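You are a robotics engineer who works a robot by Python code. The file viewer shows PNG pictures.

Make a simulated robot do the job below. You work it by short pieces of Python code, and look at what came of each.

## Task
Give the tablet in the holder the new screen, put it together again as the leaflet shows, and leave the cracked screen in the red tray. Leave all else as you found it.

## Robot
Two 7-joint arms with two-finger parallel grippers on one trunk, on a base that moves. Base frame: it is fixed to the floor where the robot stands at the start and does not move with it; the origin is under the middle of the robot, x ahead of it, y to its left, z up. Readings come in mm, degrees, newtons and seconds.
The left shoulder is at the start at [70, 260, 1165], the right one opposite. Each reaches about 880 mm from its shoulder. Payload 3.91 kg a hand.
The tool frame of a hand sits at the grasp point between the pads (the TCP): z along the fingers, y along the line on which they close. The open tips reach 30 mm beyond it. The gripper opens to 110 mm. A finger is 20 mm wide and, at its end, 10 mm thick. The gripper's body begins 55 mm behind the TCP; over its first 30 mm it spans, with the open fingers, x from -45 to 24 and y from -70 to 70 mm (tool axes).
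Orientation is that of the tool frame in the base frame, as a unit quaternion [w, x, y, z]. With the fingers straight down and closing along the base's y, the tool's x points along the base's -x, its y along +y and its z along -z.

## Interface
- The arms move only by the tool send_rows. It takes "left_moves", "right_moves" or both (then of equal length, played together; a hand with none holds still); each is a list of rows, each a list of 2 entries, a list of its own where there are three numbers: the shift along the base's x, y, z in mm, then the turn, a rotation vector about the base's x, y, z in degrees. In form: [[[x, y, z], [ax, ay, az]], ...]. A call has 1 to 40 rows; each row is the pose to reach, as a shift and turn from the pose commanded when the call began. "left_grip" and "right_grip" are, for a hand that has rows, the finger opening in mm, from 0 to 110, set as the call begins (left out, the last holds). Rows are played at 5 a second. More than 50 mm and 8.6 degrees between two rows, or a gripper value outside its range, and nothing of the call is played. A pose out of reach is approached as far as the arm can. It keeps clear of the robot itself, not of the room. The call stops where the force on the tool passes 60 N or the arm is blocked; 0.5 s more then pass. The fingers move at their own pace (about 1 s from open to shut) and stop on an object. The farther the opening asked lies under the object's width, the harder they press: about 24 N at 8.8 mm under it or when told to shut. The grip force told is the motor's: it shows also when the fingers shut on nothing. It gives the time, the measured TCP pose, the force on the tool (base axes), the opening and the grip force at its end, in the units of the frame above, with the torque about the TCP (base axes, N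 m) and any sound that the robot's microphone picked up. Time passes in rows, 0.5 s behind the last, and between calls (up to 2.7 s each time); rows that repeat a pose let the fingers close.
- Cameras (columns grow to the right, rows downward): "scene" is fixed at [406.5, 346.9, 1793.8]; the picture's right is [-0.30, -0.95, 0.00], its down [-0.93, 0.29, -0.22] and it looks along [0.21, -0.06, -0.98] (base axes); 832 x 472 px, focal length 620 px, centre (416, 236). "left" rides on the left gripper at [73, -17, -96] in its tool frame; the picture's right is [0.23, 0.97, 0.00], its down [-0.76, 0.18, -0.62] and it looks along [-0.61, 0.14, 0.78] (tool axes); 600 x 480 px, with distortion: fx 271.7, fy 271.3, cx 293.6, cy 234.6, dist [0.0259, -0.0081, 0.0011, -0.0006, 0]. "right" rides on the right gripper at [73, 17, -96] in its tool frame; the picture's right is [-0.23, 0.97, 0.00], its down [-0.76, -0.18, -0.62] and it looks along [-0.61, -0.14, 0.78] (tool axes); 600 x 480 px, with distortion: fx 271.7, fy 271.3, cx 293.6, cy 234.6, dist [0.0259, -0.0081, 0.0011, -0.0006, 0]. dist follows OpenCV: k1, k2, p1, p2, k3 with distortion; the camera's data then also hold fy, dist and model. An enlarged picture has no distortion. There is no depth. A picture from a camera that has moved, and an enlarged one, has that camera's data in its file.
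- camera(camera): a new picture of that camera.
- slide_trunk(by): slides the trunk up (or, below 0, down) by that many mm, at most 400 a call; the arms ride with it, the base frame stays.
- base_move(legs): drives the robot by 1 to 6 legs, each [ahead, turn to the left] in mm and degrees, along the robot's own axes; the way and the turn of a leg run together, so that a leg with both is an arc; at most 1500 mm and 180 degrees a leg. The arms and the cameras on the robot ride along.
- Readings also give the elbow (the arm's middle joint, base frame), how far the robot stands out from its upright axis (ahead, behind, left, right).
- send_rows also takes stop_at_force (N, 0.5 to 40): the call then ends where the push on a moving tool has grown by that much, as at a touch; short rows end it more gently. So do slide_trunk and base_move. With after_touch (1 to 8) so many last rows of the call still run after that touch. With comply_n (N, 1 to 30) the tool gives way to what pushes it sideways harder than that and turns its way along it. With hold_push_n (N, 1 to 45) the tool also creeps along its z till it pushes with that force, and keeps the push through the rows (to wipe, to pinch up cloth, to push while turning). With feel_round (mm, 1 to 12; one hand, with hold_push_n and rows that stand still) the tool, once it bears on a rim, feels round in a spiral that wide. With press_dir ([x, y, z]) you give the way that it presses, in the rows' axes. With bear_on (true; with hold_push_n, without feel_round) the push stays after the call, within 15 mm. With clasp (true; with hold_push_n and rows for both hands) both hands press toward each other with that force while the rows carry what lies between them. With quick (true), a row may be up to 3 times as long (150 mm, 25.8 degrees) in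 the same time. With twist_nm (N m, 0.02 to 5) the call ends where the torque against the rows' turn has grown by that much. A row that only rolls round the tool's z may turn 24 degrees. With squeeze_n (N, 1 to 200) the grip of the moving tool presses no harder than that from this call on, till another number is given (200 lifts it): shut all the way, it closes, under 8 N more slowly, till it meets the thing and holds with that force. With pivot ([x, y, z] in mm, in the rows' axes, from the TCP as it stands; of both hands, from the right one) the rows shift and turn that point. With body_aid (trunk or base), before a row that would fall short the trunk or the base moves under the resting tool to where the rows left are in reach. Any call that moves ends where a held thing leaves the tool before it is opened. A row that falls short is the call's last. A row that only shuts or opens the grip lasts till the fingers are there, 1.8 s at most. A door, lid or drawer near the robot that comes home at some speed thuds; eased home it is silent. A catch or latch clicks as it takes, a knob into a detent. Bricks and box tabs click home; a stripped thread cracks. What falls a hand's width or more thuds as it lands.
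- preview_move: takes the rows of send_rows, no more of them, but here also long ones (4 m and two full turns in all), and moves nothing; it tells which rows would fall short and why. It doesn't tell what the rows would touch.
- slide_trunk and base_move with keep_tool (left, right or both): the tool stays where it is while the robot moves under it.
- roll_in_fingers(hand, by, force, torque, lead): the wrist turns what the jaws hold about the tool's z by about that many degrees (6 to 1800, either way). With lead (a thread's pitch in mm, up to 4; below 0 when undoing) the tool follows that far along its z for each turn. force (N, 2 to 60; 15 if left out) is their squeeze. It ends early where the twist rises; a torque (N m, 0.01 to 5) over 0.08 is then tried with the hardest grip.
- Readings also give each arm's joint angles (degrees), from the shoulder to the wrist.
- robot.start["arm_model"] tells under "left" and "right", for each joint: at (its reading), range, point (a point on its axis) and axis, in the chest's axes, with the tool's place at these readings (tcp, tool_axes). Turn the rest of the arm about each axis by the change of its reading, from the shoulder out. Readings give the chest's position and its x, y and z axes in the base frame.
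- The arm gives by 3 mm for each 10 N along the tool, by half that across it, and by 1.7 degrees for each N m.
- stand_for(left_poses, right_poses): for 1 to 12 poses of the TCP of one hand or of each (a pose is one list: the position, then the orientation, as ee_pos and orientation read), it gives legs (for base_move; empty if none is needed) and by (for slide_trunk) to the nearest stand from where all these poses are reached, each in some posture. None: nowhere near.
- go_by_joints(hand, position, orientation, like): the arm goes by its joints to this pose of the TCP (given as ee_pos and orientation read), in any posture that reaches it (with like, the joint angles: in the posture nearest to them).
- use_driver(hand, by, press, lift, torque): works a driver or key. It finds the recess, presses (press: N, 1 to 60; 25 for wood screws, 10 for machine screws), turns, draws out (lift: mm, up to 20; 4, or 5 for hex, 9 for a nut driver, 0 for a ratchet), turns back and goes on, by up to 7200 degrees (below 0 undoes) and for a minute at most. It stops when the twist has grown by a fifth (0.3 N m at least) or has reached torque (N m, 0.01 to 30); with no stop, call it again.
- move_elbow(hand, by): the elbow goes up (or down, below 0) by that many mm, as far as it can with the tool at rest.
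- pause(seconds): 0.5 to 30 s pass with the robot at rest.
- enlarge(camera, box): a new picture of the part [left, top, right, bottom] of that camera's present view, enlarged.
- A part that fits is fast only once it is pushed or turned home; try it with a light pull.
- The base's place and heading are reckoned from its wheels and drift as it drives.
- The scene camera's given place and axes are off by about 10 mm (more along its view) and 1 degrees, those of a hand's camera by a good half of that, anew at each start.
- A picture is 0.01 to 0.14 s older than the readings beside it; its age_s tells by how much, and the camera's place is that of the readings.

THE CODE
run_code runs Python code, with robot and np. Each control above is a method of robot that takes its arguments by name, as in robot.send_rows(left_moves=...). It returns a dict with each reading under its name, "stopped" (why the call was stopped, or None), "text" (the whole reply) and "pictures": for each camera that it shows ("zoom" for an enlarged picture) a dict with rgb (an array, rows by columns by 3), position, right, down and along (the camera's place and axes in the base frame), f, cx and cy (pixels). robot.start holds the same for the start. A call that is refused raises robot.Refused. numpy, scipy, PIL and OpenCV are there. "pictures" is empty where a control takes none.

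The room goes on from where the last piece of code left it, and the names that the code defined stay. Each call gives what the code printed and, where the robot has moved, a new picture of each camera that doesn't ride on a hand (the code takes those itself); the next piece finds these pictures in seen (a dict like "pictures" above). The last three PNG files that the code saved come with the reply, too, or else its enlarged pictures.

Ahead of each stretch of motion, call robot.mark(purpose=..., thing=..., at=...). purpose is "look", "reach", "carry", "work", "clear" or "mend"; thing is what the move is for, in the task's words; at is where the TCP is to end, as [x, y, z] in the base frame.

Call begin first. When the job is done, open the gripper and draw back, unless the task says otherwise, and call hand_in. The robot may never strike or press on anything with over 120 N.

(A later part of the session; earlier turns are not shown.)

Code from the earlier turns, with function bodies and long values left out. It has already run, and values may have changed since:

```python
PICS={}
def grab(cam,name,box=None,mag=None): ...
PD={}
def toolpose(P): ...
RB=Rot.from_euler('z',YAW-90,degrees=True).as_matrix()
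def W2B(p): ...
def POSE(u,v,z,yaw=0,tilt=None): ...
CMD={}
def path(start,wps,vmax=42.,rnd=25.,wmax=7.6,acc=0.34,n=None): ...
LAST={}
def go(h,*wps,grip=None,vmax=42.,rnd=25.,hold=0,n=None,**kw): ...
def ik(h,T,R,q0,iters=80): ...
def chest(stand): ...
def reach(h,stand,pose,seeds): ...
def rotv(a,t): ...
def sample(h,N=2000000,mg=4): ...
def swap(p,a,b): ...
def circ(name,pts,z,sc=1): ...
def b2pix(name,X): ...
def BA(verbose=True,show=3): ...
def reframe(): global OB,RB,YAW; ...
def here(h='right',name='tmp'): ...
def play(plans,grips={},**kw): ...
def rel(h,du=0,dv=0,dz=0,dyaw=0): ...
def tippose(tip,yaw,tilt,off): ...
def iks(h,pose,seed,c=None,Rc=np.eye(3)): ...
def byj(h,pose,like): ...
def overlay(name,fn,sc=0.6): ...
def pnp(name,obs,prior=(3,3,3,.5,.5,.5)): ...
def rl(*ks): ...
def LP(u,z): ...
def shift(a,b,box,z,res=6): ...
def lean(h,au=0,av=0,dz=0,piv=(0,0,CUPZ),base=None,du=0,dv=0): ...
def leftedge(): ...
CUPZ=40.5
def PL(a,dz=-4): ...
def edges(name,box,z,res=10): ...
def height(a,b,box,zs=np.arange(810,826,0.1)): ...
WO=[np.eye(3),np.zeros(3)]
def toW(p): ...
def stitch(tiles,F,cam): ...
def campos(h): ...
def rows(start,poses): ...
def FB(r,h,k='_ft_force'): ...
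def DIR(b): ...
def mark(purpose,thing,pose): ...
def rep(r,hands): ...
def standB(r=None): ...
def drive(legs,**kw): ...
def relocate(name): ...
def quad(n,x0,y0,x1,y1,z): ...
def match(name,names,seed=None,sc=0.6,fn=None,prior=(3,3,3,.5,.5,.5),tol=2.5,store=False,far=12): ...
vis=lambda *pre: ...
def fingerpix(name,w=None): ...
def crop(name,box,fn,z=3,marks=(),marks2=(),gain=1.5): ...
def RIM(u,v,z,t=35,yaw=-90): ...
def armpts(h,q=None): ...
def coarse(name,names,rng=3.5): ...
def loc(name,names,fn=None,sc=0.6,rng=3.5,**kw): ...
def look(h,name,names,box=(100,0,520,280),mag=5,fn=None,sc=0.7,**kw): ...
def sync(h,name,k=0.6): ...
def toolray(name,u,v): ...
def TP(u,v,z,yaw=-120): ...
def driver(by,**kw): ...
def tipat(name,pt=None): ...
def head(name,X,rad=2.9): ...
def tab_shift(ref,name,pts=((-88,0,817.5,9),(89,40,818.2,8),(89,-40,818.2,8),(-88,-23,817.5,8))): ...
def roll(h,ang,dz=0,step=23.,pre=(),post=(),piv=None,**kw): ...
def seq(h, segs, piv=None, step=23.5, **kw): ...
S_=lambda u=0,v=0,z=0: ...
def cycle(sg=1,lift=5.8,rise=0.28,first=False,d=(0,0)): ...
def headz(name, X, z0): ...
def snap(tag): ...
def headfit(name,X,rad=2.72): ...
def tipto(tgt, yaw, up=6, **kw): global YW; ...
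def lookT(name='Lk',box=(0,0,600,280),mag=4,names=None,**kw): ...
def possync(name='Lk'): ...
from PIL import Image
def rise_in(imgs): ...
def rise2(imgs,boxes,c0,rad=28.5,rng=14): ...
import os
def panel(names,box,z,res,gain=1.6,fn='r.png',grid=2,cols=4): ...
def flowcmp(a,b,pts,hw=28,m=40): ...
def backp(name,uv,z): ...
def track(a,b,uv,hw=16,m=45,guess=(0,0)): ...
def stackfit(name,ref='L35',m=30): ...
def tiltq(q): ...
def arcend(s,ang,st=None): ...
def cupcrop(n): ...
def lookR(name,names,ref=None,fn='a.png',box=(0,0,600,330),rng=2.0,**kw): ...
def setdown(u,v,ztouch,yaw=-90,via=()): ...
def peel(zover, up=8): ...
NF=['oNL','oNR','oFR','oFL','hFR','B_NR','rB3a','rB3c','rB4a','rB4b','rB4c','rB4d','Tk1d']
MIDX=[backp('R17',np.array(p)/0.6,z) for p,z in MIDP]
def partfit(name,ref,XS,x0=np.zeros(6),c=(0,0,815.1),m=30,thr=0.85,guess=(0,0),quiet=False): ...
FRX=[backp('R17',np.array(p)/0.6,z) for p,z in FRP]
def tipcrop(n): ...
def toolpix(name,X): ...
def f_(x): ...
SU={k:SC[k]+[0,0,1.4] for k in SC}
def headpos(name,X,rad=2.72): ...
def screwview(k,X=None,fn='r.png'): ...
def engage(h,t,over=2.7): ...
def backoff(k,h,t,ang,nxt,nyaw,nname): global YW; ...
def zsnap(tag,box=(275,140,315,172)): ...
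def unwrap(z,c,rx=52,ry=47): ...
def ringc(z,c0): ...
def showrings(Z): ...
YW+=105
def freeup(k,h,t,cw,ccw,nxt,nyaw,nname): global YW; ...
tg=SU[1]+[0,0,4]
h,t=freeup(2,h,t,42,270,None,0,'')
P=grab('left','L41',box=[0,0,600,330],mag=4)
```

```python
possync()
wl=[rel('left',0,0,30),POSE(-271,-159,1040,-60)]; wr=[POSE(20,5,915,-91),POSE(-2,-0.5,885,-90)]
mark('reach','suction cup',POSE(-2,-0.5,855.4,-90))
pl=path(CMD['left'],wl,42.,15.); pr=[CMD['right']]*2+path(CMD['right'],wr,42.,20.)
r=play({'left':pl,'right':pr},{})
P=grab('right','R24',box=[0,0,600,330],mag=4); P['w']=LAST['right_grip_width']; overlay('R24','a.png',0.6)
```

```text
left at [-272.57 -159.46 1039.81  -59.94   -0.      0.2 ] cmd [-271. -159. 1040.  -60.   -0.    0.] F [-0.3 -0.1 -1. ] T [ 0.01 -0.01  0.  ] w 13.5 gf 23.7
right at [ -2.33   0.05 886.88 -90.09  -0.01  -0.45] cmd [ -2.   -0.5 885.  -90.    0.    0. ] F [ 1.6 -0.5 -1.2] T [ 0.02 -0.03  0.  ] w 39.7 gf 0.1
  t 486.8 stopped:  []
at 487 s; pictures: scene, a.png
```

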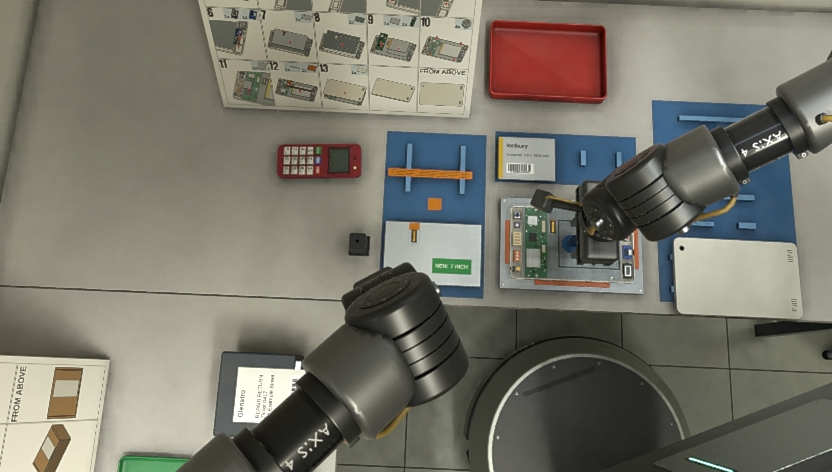

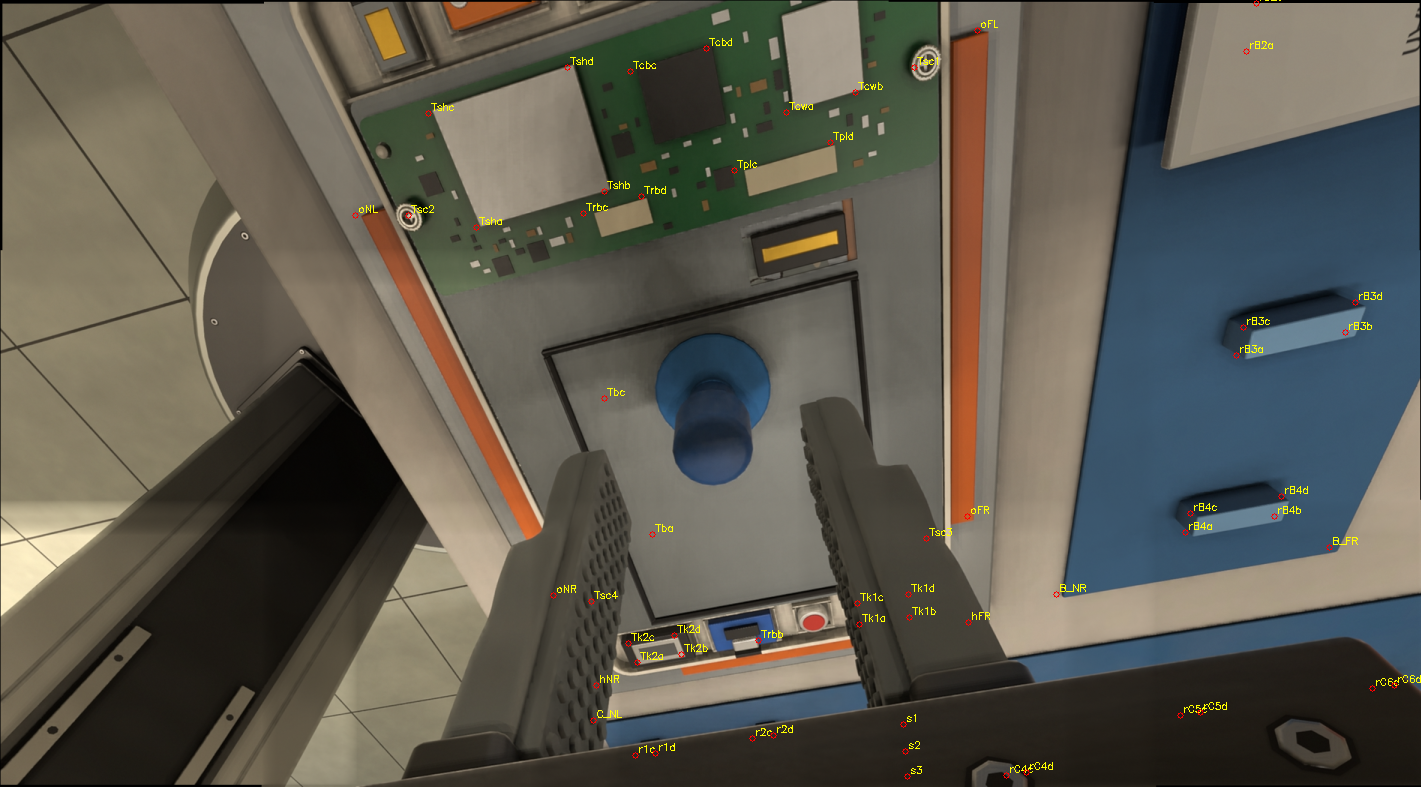

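```python
match('R24',NF+['rB3b','rB3d','B_FR'],seed={'oNL':(362,215),'oFL':(989,32),'oFR':(974,520),'B_NR':(1062,597),'rB4a':(1194,537),'rB4d':(1290,501)},prior=(4,4,4,.3,.3,.5))
sync('right','R24')
r=go('right',POSE(-1.9,-0.4,855.6,-90.1),vmax=14,grip=28)
P=lookR('R25',NF,ref='R24',rng=2.5)
x=partfit('R25','R17',MIDX,thr=0.8,m=45)
Image.fromarray(np.hstack([cupcrop(n) for n in['R20','R23','R25']])).save('c.png')
```

```text
R24 good 13 of 15 rms 0.23 delta [-0.19 -1.42 -1.09 -0.06  0.09  0.1 ] tool [ -2.64  -1.35 885.7  -89.98  -0.08  -0.36]
right at [ -1.72  -0.18 855.95 -90.11  -0.12   0.07] cmd [ -1.9  -0.4 855.6 -90.1   0.   -0. ] F [ 0.6  0.  -1.7] T [-0.03  0.02  0.  ] w 28.4 gf 0.0
  t 488.1 stopped:  []
R25 good 9 of 11 rms 0.37 delta [-0.34 -1.32 -0.58  0.05  0.06  0.15] tool [ -2.11  -1.22 855.28 -89.95  -0.07   0.13]
R25 part 20 rms 0.78 shift,turn [-0.71 -0.16 -0.14  0.12  0.18  0.06]
at 488 s; pictures: scene, a.png, c.png
```

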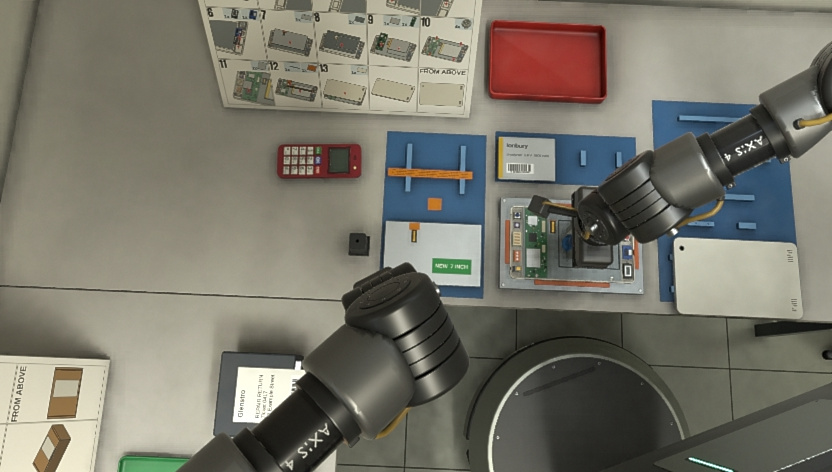

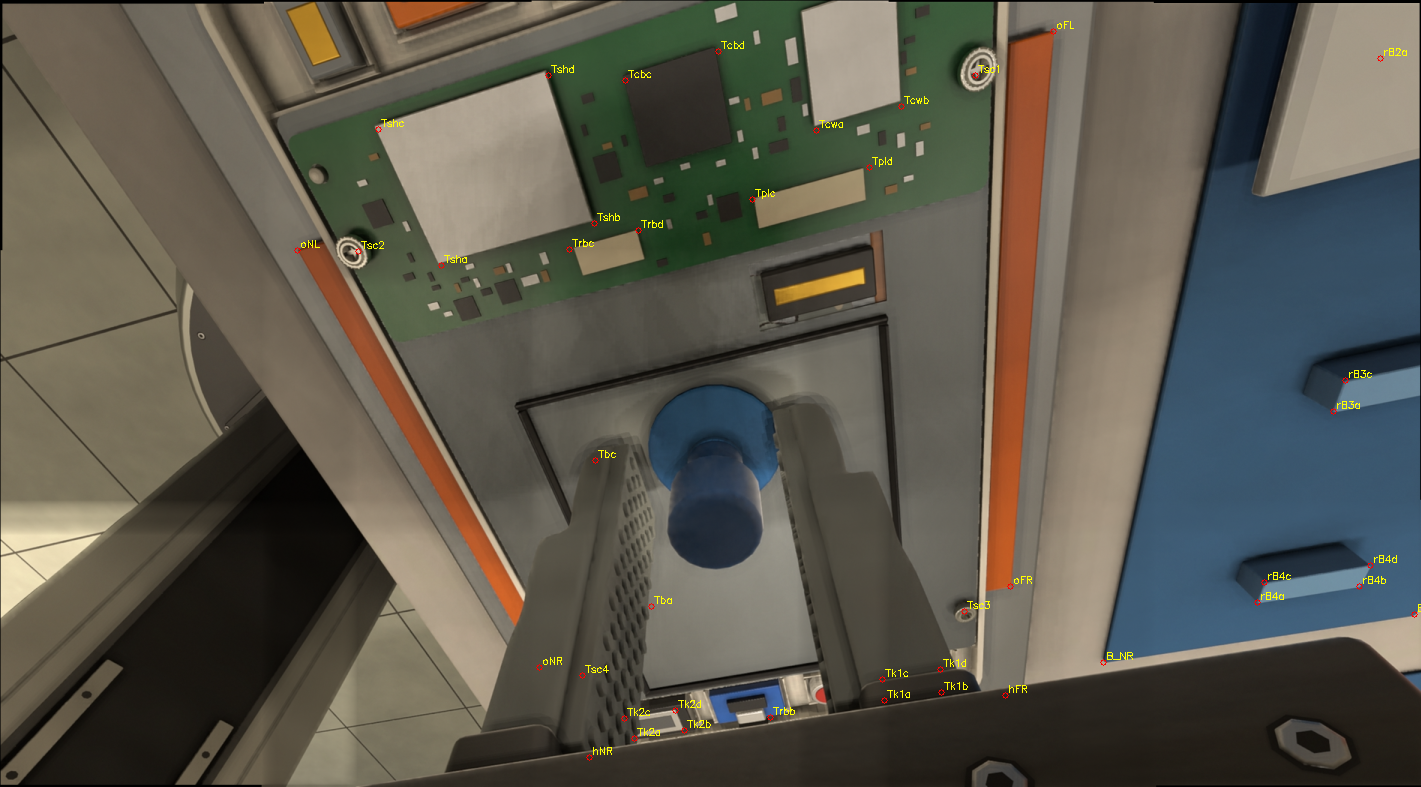

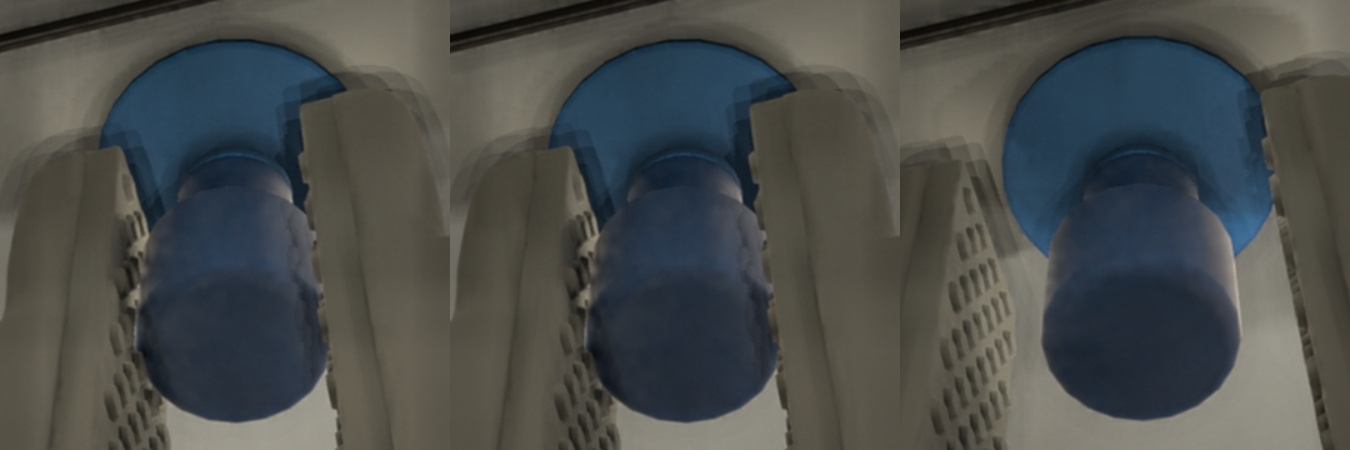

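```python
r=play({'right':[rel('right',-0.2,0.7,0)]*5},{'right':0})
P=lookR('R26',NF,ref='R25',fn=None,rng=1.6)
B0=CMD['right']
mark('carry','midframe with the board on it',POSE(258,190,852,-90))
p=[lean('right',0,a,dz=d,base=B0) for a,d in[(0.1,0.6),(0.3,1.8),(0.4,3.4),(0.4,5.2),(0.4,7),(0.4,8.2),(0.4,8.2),(0.4,8.2)]]
r=play({'right':p},{}); print(RB.T@WO[0]@np.array(r['right_mean force']))
P=lookR('R27',NF,ref='R26',rng=2.4)
x=partfit('R27','R17',FRX,thr=0.8,m=45); x=partfit('R27','R17',MIDX,thr=0.8,m=45)
```

```text
right at [ -2.75   1.   857.68 -90.07   0.07   0.08] cmd [ -2.1   0.3 855.6 -90.1   0.   -0. ] F [ 0.4 -0.1  0.5] T [ 0.    0.   -0.01] w 16.8 gf 24.0
  t 489.7 stopped:  []
R26 good 11 of 12 rms 0.73 delta [ 0.49 -2.11 -2.46  0.14  0.08  0.11] tool [ -2.36  -0.74 855.08 -89.96   0.21   0.16]
right at [ -0.81   1.89 865.16 -90.05   0.04   0.5 ] cmd [ -1.82   0.3  863.8  -90.1    0.     0.4 ] F [ 0.3  0.2 -0.1] T [0.   0.   0.03] w 16.8 gf 24.3
  t 491.5 stopped:  []
[ 0.33  0.18 -0.69]
R27 good 10 of 13 rms 0.44 delta [-0.39 -2.04 -1.58  0.05  0.06  0.1 ] tool [ -1.28   0.06 863.48 -89.95   0.08   0.56]
R27 part 10 rms 0.97 shift,turn [-0.53 -0.46  0.21 -0.17 -0.14  0.09]
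R27 part 20 rms 0.39 shift,turn [ 0.1   0.17  8.23 -0.3   0.34 -0.07]
at 492 s; pictures: scene, a.png
```

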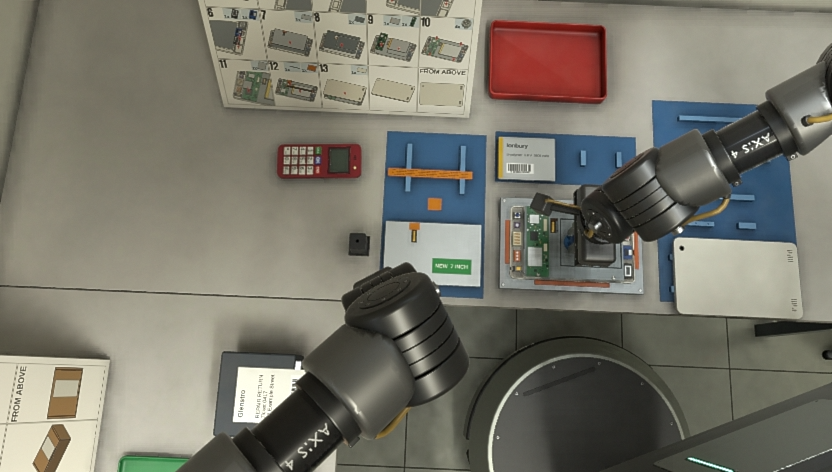

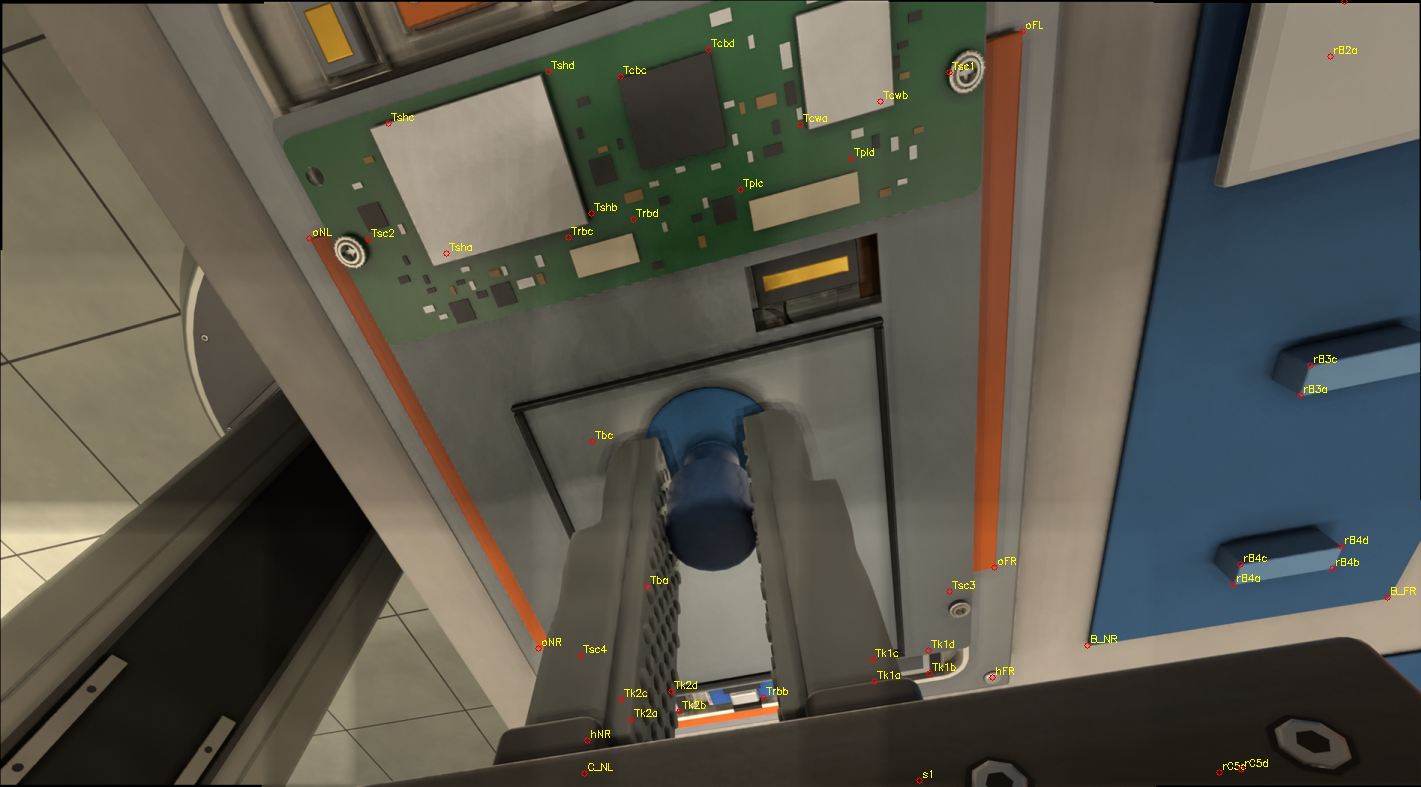

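```python
sync('right','R27',k=0)
r=go('right',POSE(4,4,882,-90),POSE(256,187,880,-90),POSE(260,190,854.2,-90),rnd=16,vmax=36)
P=grab('right','R28',box=[0,0,600,330],mag=4); P['w']=LAST['right_grip_width']; PD['R28']=PD['R27'].copy(); overlay('R28','a.png',0.6)
z=robot.enlarge(camera='scene',box=[492,190,652,300])['pictures']['zoom']['rgb']; Image.fromarray(z).resize((z.shape[1]*3//2,z.shape[0]*3//2),Image.BICUBIC).save('z.png')
```

```text
right at [259.51 190.35 855.17 -90.06  -0.05   0.04] cmd [260.  190.  854.2 -90.    0.    0. ] F [-0.  -0.5 -0.9] T [-0.03 -0.01 -0.04] w 16.3 gf 23.7
  t 494.4 stopped:  []
at 494 s; pictures: scene, a.png, z.png
```

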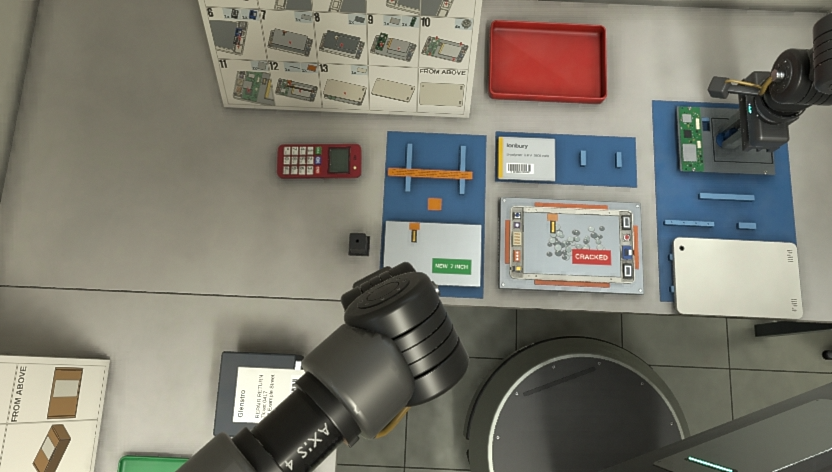

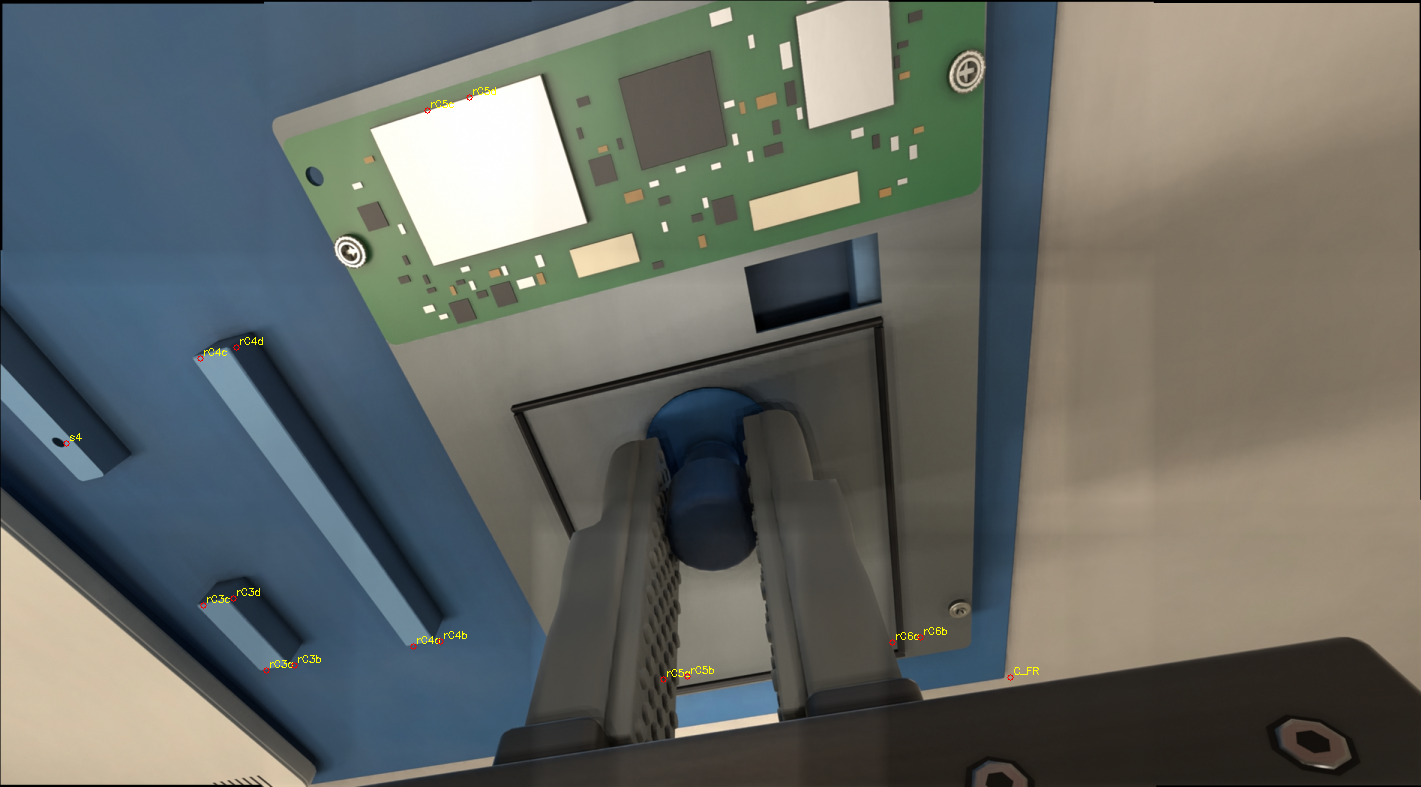

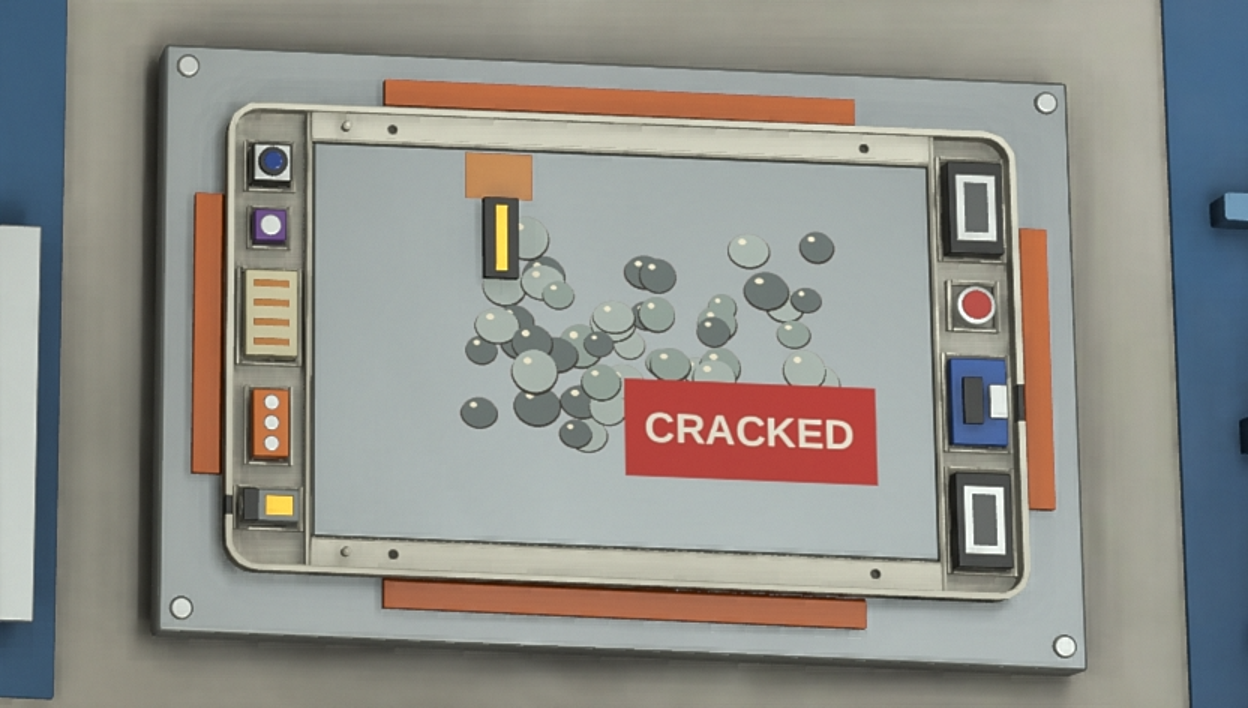

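```python
NC=['s4','rC4a','rC4b','rC4c','rC4d','rC3a','rC3b','rC3c','rC3d','C_FR']
PD.pop('R28'); match('R28',NC,seed={'s4':(59,442),'rC4c':(193,357),'rC4a':(409,647),'rC3c':(198,604),'rC3a':(262,671),'C_FR':(1005,678)},prior=(4,4,4,.15,.15,.3))
zo=W2B(toolpose(PICS['R28'])[1])[2]-851.2; print(zo)
def peel(zover,press=6.5,extra=0.12,amax=17):
    B=rel('right',0,0,-zover); p=[rel('right',0,0,-zover*0.6),rel('right',0,0,-zover-1.0),rel('right',0,0,-zover-press*0.6)]
    p+=[lean('right',-a,dz=-press-extra*min(a,14),base=B,piv=(0,15,CUPZ)) for a in(0,2,6,10,14,amax)]
    r=play({'right':p},{}); return B
def unpeel(B,amax=17,up=8): return play({'right':[lean('right',-amax,dz=d,base=B,piv=(0,15,CUPZ)) for d in(-5,-0.5,up*0.6,up)]},{})
B1_=peel(zo)
P=grab('right','R29',box=[0,0,600,330],mag=4); P['w']=LAST['right_grip_width']; overlay('R29','a.png',0.6)
```

```text
R28 good 9 of 9 rms 0.38 delta [ 0.11 -0.26 -1.49  0.06  0.05  0.14] tool [259.58 190.36 853.6  -89.92   0.01   0.08]
2.3956130046829003
right at [258.36 203.33 852.27 -90.01 -16.76   0.07] cmd [260.   202.5  846.24 -90.   -17.     0.  ] F [ 0.9 -2.3 14. ] T [-0.01 -0.03  0.03] w 16.6 gf 24.3
  t 496.7 stopped:  []
at 497 s; pictures: scene, a.png
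```

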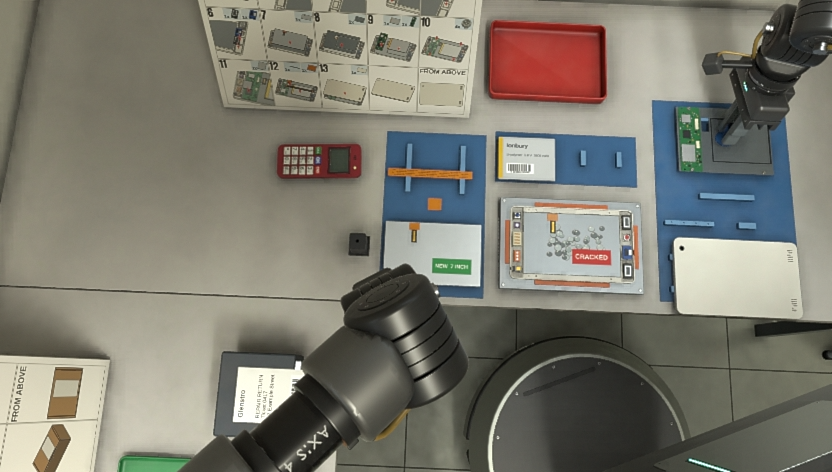

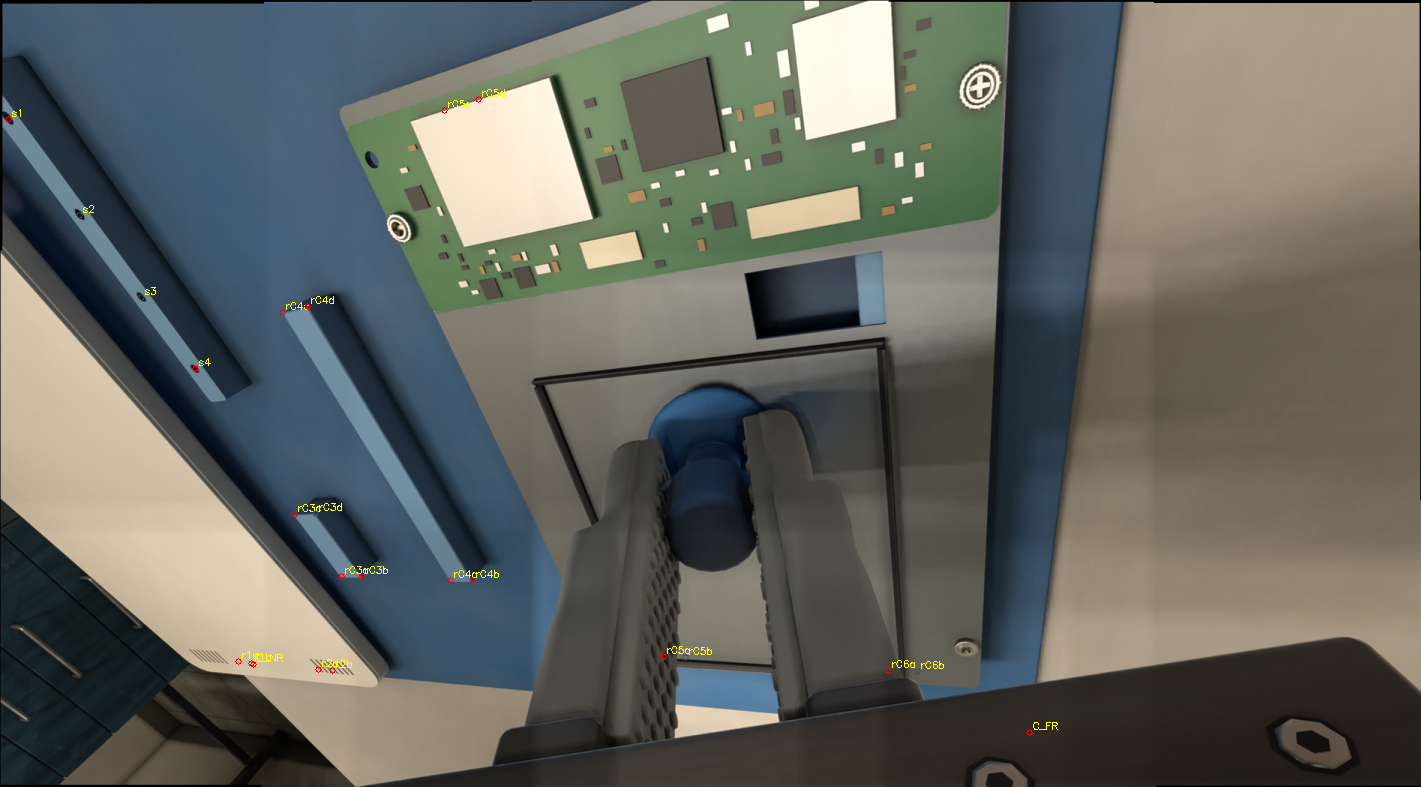

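```python
mark('clear','midframe with the board on it',lean('right',-17,dz=8,base=B1_,piv=(0,15,CUPZ)))
r=unpeel(B1_)
P=grab('right','R30',box=[0,0,600,330],mag=4); P['w']=LAST['right_grip_width']
loc('R30',NC+['s1','s2','s3'],None,rng=2.4,prior=(3,3,3,.2,.2,.3))
X=backp('R30',track('R29','R30',np.array([883,340])/0.6,m=45)[0],813.3); print('pocket corner',X, 'expected about',(259.6+2.3-21.5,190.4+0.6+39.1))
overlay('R30','a.png',0.6)
```

```text
right at [259.1  203.65 865.86 -89.97 -16.88   0.3 ] cmd [260.   202.5  862.42 -90.   -17.     0.  ] F [ 0.3  0.  -0.7] T [-0.01 -0.03  0.02] w 16.6 gf 23.5
  t 497.7 stopped:  []
R30 good 12 of 12 rms 0.62 delta [ 0.29 -0.92 -3.2   0.04  0.12  0.06] tool [259.26 202.86 862.48 -89.89 -16.84   0.39]
pocket corner [239.33 230.72 813.3 ] expected about (240.40000000000003, 230.1)
at 498 s; pictures: scene, a.png
```

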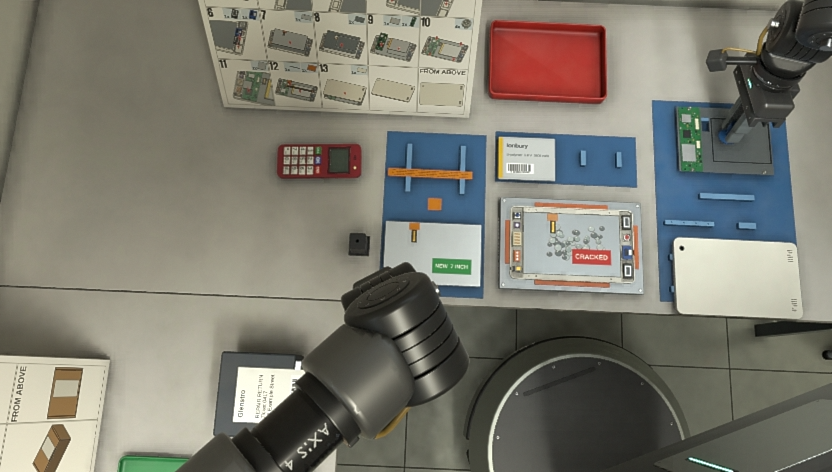

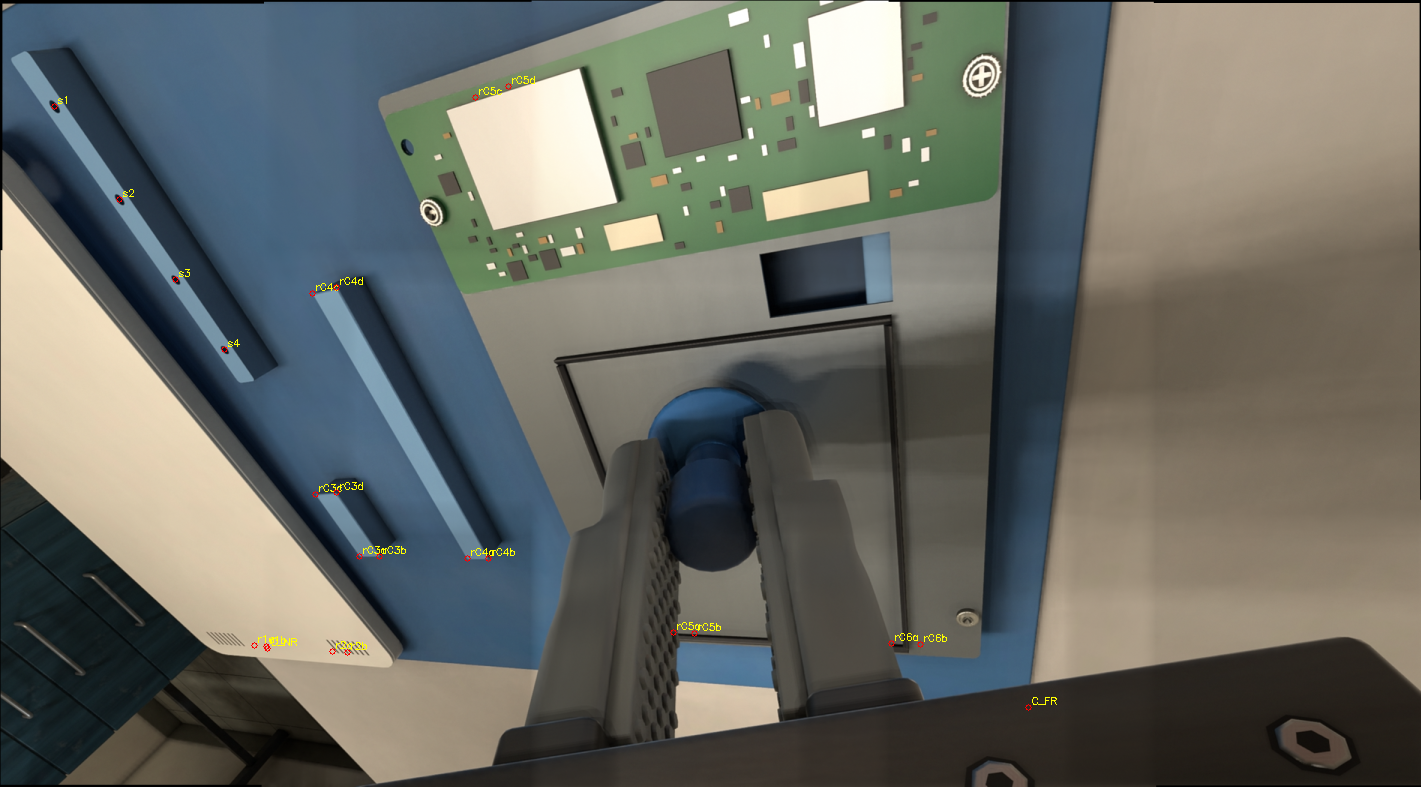

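```python
mark('reach','cracked screen',POSE(2,0,853,-90))
r=go('right',POSE(250,190,884,-93),POSE(188,72,890,-113),rnd=18)
r=drive([[0,23]])
P=grab('right','R31',box=[0,0,600,330],mag=4); P['w']=LAST['right_grip_width']; overlay('R31','a.png',0.6)
```

```text
right at [ 187.11   72.78  890.86 -112.75    0.14    0.03] cmd [ 188.   72.  890. -113.    0.    0.] F [-0.5  0.2  0.6] T [ 0.01 -0.02  0.01] w 16.6 gf 23.9
  t 499.7 stopped:  []
left at [-327.64 -353.81 1039.36  -36.92   -0.13    0.17] cmd [-327.64 -353.81 1039.36  -36.9     0.      0.  ] F [-1.   0.6 -0.1] T [ 0.03 -0.02  0.01] w 13.5 gf 24.1
right at [  5.7   41.81 892.14 -89.7    0.17   0.17] cmd [  5.7   41.81 892.14 -89.9    0.     0.  ] F [-0.3  0.1 -0.7] T [-0.01 -0.01  0.03] w 16.6 gf 24.1
  t 501.7 stopped:  []
stand [ 174.08 -388.87   44.7 ]
at 502 s; pictures: scene, a.png
```

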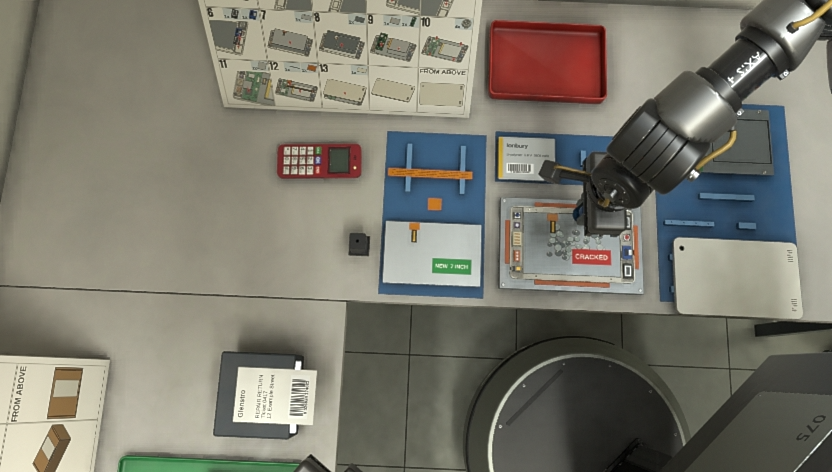

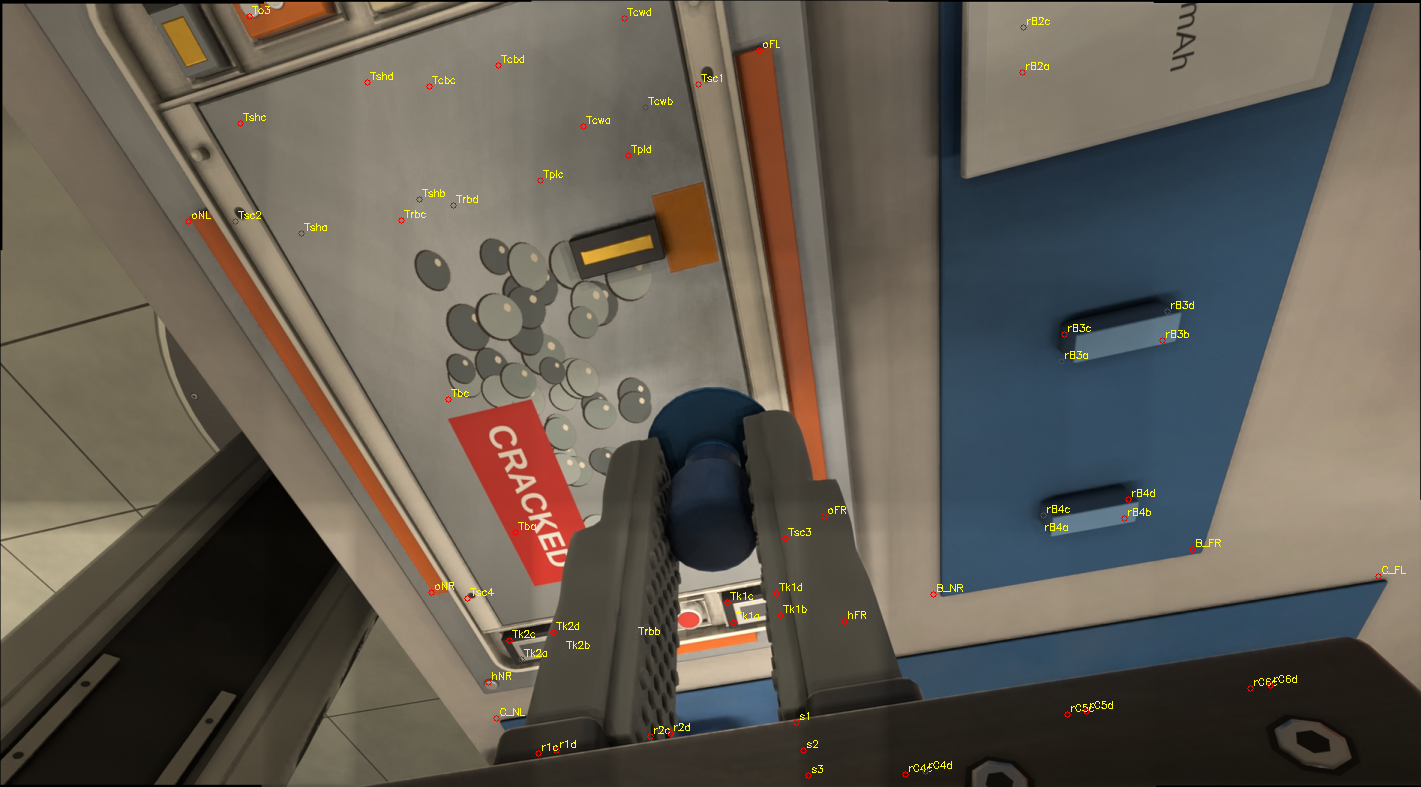

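```python
match('R31',['oNL','oFL','oNR','hNR','B_NR','B_FR','C_FL','rB3a','rB3b','rB3c','rB3d','rB4a','rB4b','rB4c','rB4d'],seed={'oNL':(190,220),'oFL':(770,45),'oNR':(436,597),'B_NR':(941,596),'B_FR':(1202,552),'C_FL':(1387,579),'rB3d':(1181,311),'rB4a':(1052,536)},prior=(10,10,2,.3,.3,2))
relocate('R31')
r=go('right',POSE(1,6,872,-90),POSE(0,0,860,-90),rnd=8,vmax=25)
P=lookR('R32',NF+['B_FR'],ref='R31',rng=2.4)
```

```text
R31 good 14 of 15 rms 0.26 delta [ 0.55 -2.63 -2.12  0.07  0.05  0.18] tool [  6.22  39.54 889.94 -89.51   0.24   0.22]
odometry turned by 0.18 stand [ 175.98 -390.6    44.89]
right at [  1.29  -0.53 860.85 -90.05   0.18   0.08] cmd [  0.   0. 860. -90.   0.   0.] F [-0.3 -0.9 -0.9] T [-0.03 -0.01  0.01] w 16.6 gf 24.1
  t 503.2 stopped:  []
R32 good 13 of 14 rms 0.58 delta [-0.9   0.65 -0.93  0.04  0.02  0.02] tool [  0.37   0.21 859.89 -90.03   0.21   0.09]
at 503 s; pictures: scene, a.png
```

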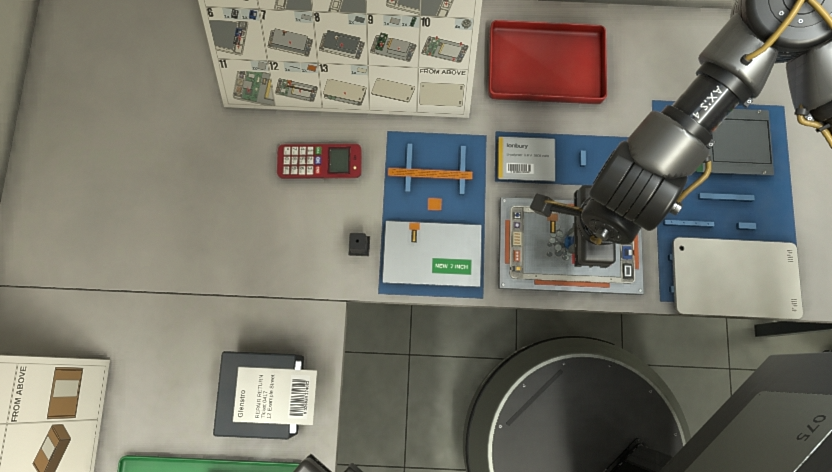

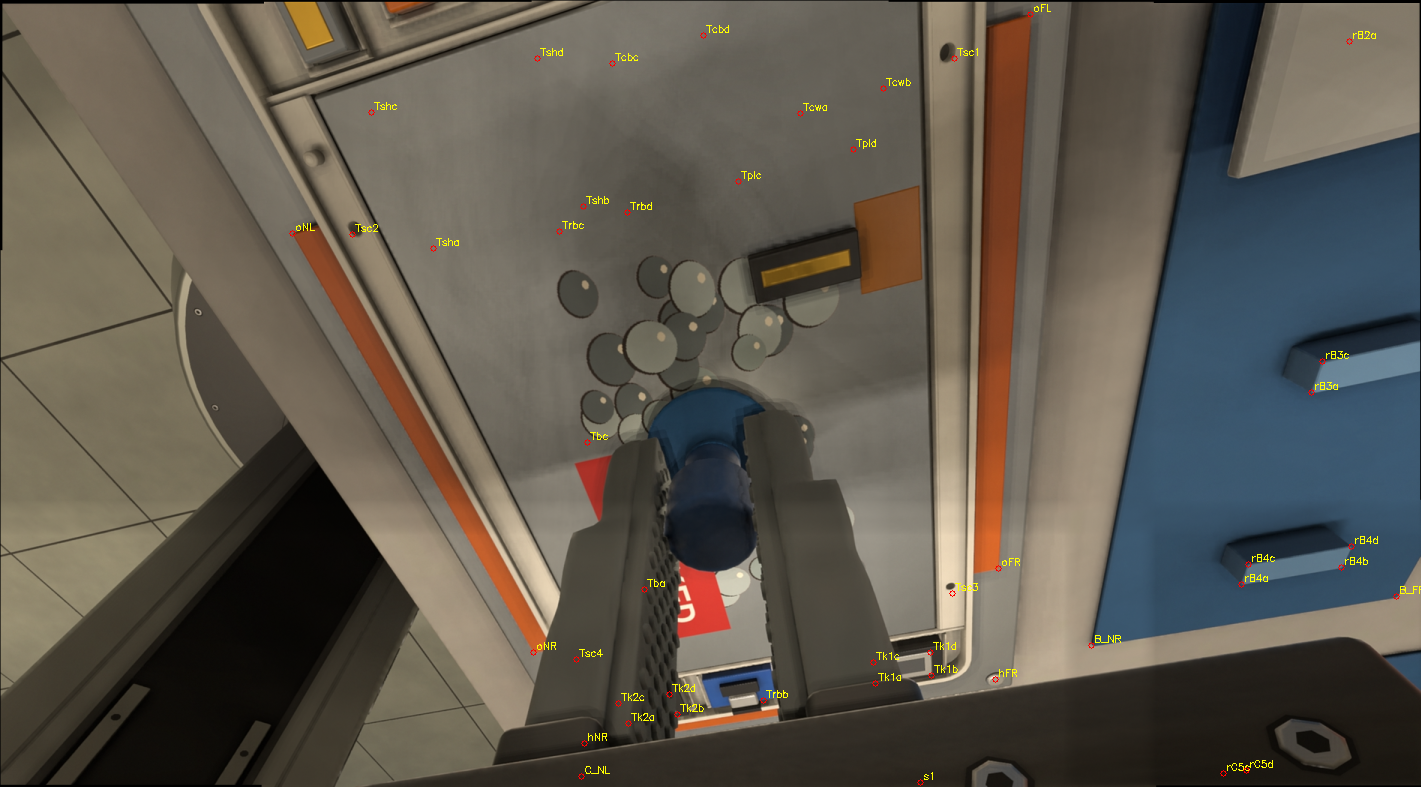

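```python
r=go('right',rel('right',0,0,-10.0),vmax=3.5)
P=lookR('R33',NF+['B_FR'],ref='R32',rng=1.6,fn=None)
mark('carry','cracked screen',POSE(-41,317,848,-90))
r=seq('right',[S_(z=2.0),S_(z=2.4),S_(z=1.6),S_(z=1.6),S_(z=1.2),S_(),S_()],piv=(0,0,0)); print(RB.T@WO[0]@np.array(r['right_mean force']))
P=lookR('R34',NF+['B_FR'],ref='R33',rng=1.6)
SP=[((578,293),814.05),((654,276),814.05),((692,287),814.05),((609,358),814.05),((651,346),814.05),((597,406),814.05),((749,352),814.05),((762,328),814.05),((576,464),814.05),((729,628),814.05),((854,204),814.1),((919,186),814.1),((862,293),814.1),((922,279),814.1),((762,274),817.6),((850,251),817.6)]
SX=[backp('R32',np.array(p)/0.6,z) for p,z in SP]
FP2=[((314,96),814.),((314,157),817.),((355,229),814.),((947,52),814.),((950,586),814.),((307,49),817.3),((333,40),817.3),((398,16),817.3),((267,101),814.),((741,693),817.4),((930,652),817.4),((964,629),814.)]
FX2=[backp('R32',np.array(p)/0.6,z) for p,z in FP2]
x=partfit('R34','R32',SX,thr=0.8,m=30,c=(0,0,814)); x=partfit('R34','R32',FX2,thr=0.8,m=30,c=(0,0,814))
```

```text
right at [  2.13  -0.06 855.74 -90.02   0.33   0.05] cmd [  0.   0. 850. -90.   0.   0.] F [ 1.7  0.8 11.9] T [ 0.05 -0.08  0.05] w 16.6 gf 24.1
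  t 504.5 stopped:  []
R33 good 13 of 14 rms 0.65 delta [-1.76  0.43 -1.75 -0.03  0.1   0.01] tool [  0.21   0.33 853.88 -90.01   0.3    0.14]
right at [  0.42  -0.73 859.62 -89.96   0.17   0.1 ] cmd [  0.    0.  858.8 -90.    0.    0. ] F [ 0.  -0.4 -0.4] T [-0.01 -0.04  0.01] w 16.6 gf 24.0
  t 506.0 stopped:  []
[ 0.45 -0.35 -0.72]
R34 good 14 of 14 rms 0.7 delta [ 0.08  1.25 -1.66  0.06  0.02 -0.05] tool [  0.45   0.54 857.92 -90.01   0.22   0.12]
R34 part 16 rms 0.22 shift,turn [ 0.11  0.13  3.73  0.19 -0.31 -0.02]
R34 part 11 rms 0.34 shift,turn [-0.03  0.    0.01 -0.03  0.01  0.02]
at 506 s; pictures: scene, a.png
```

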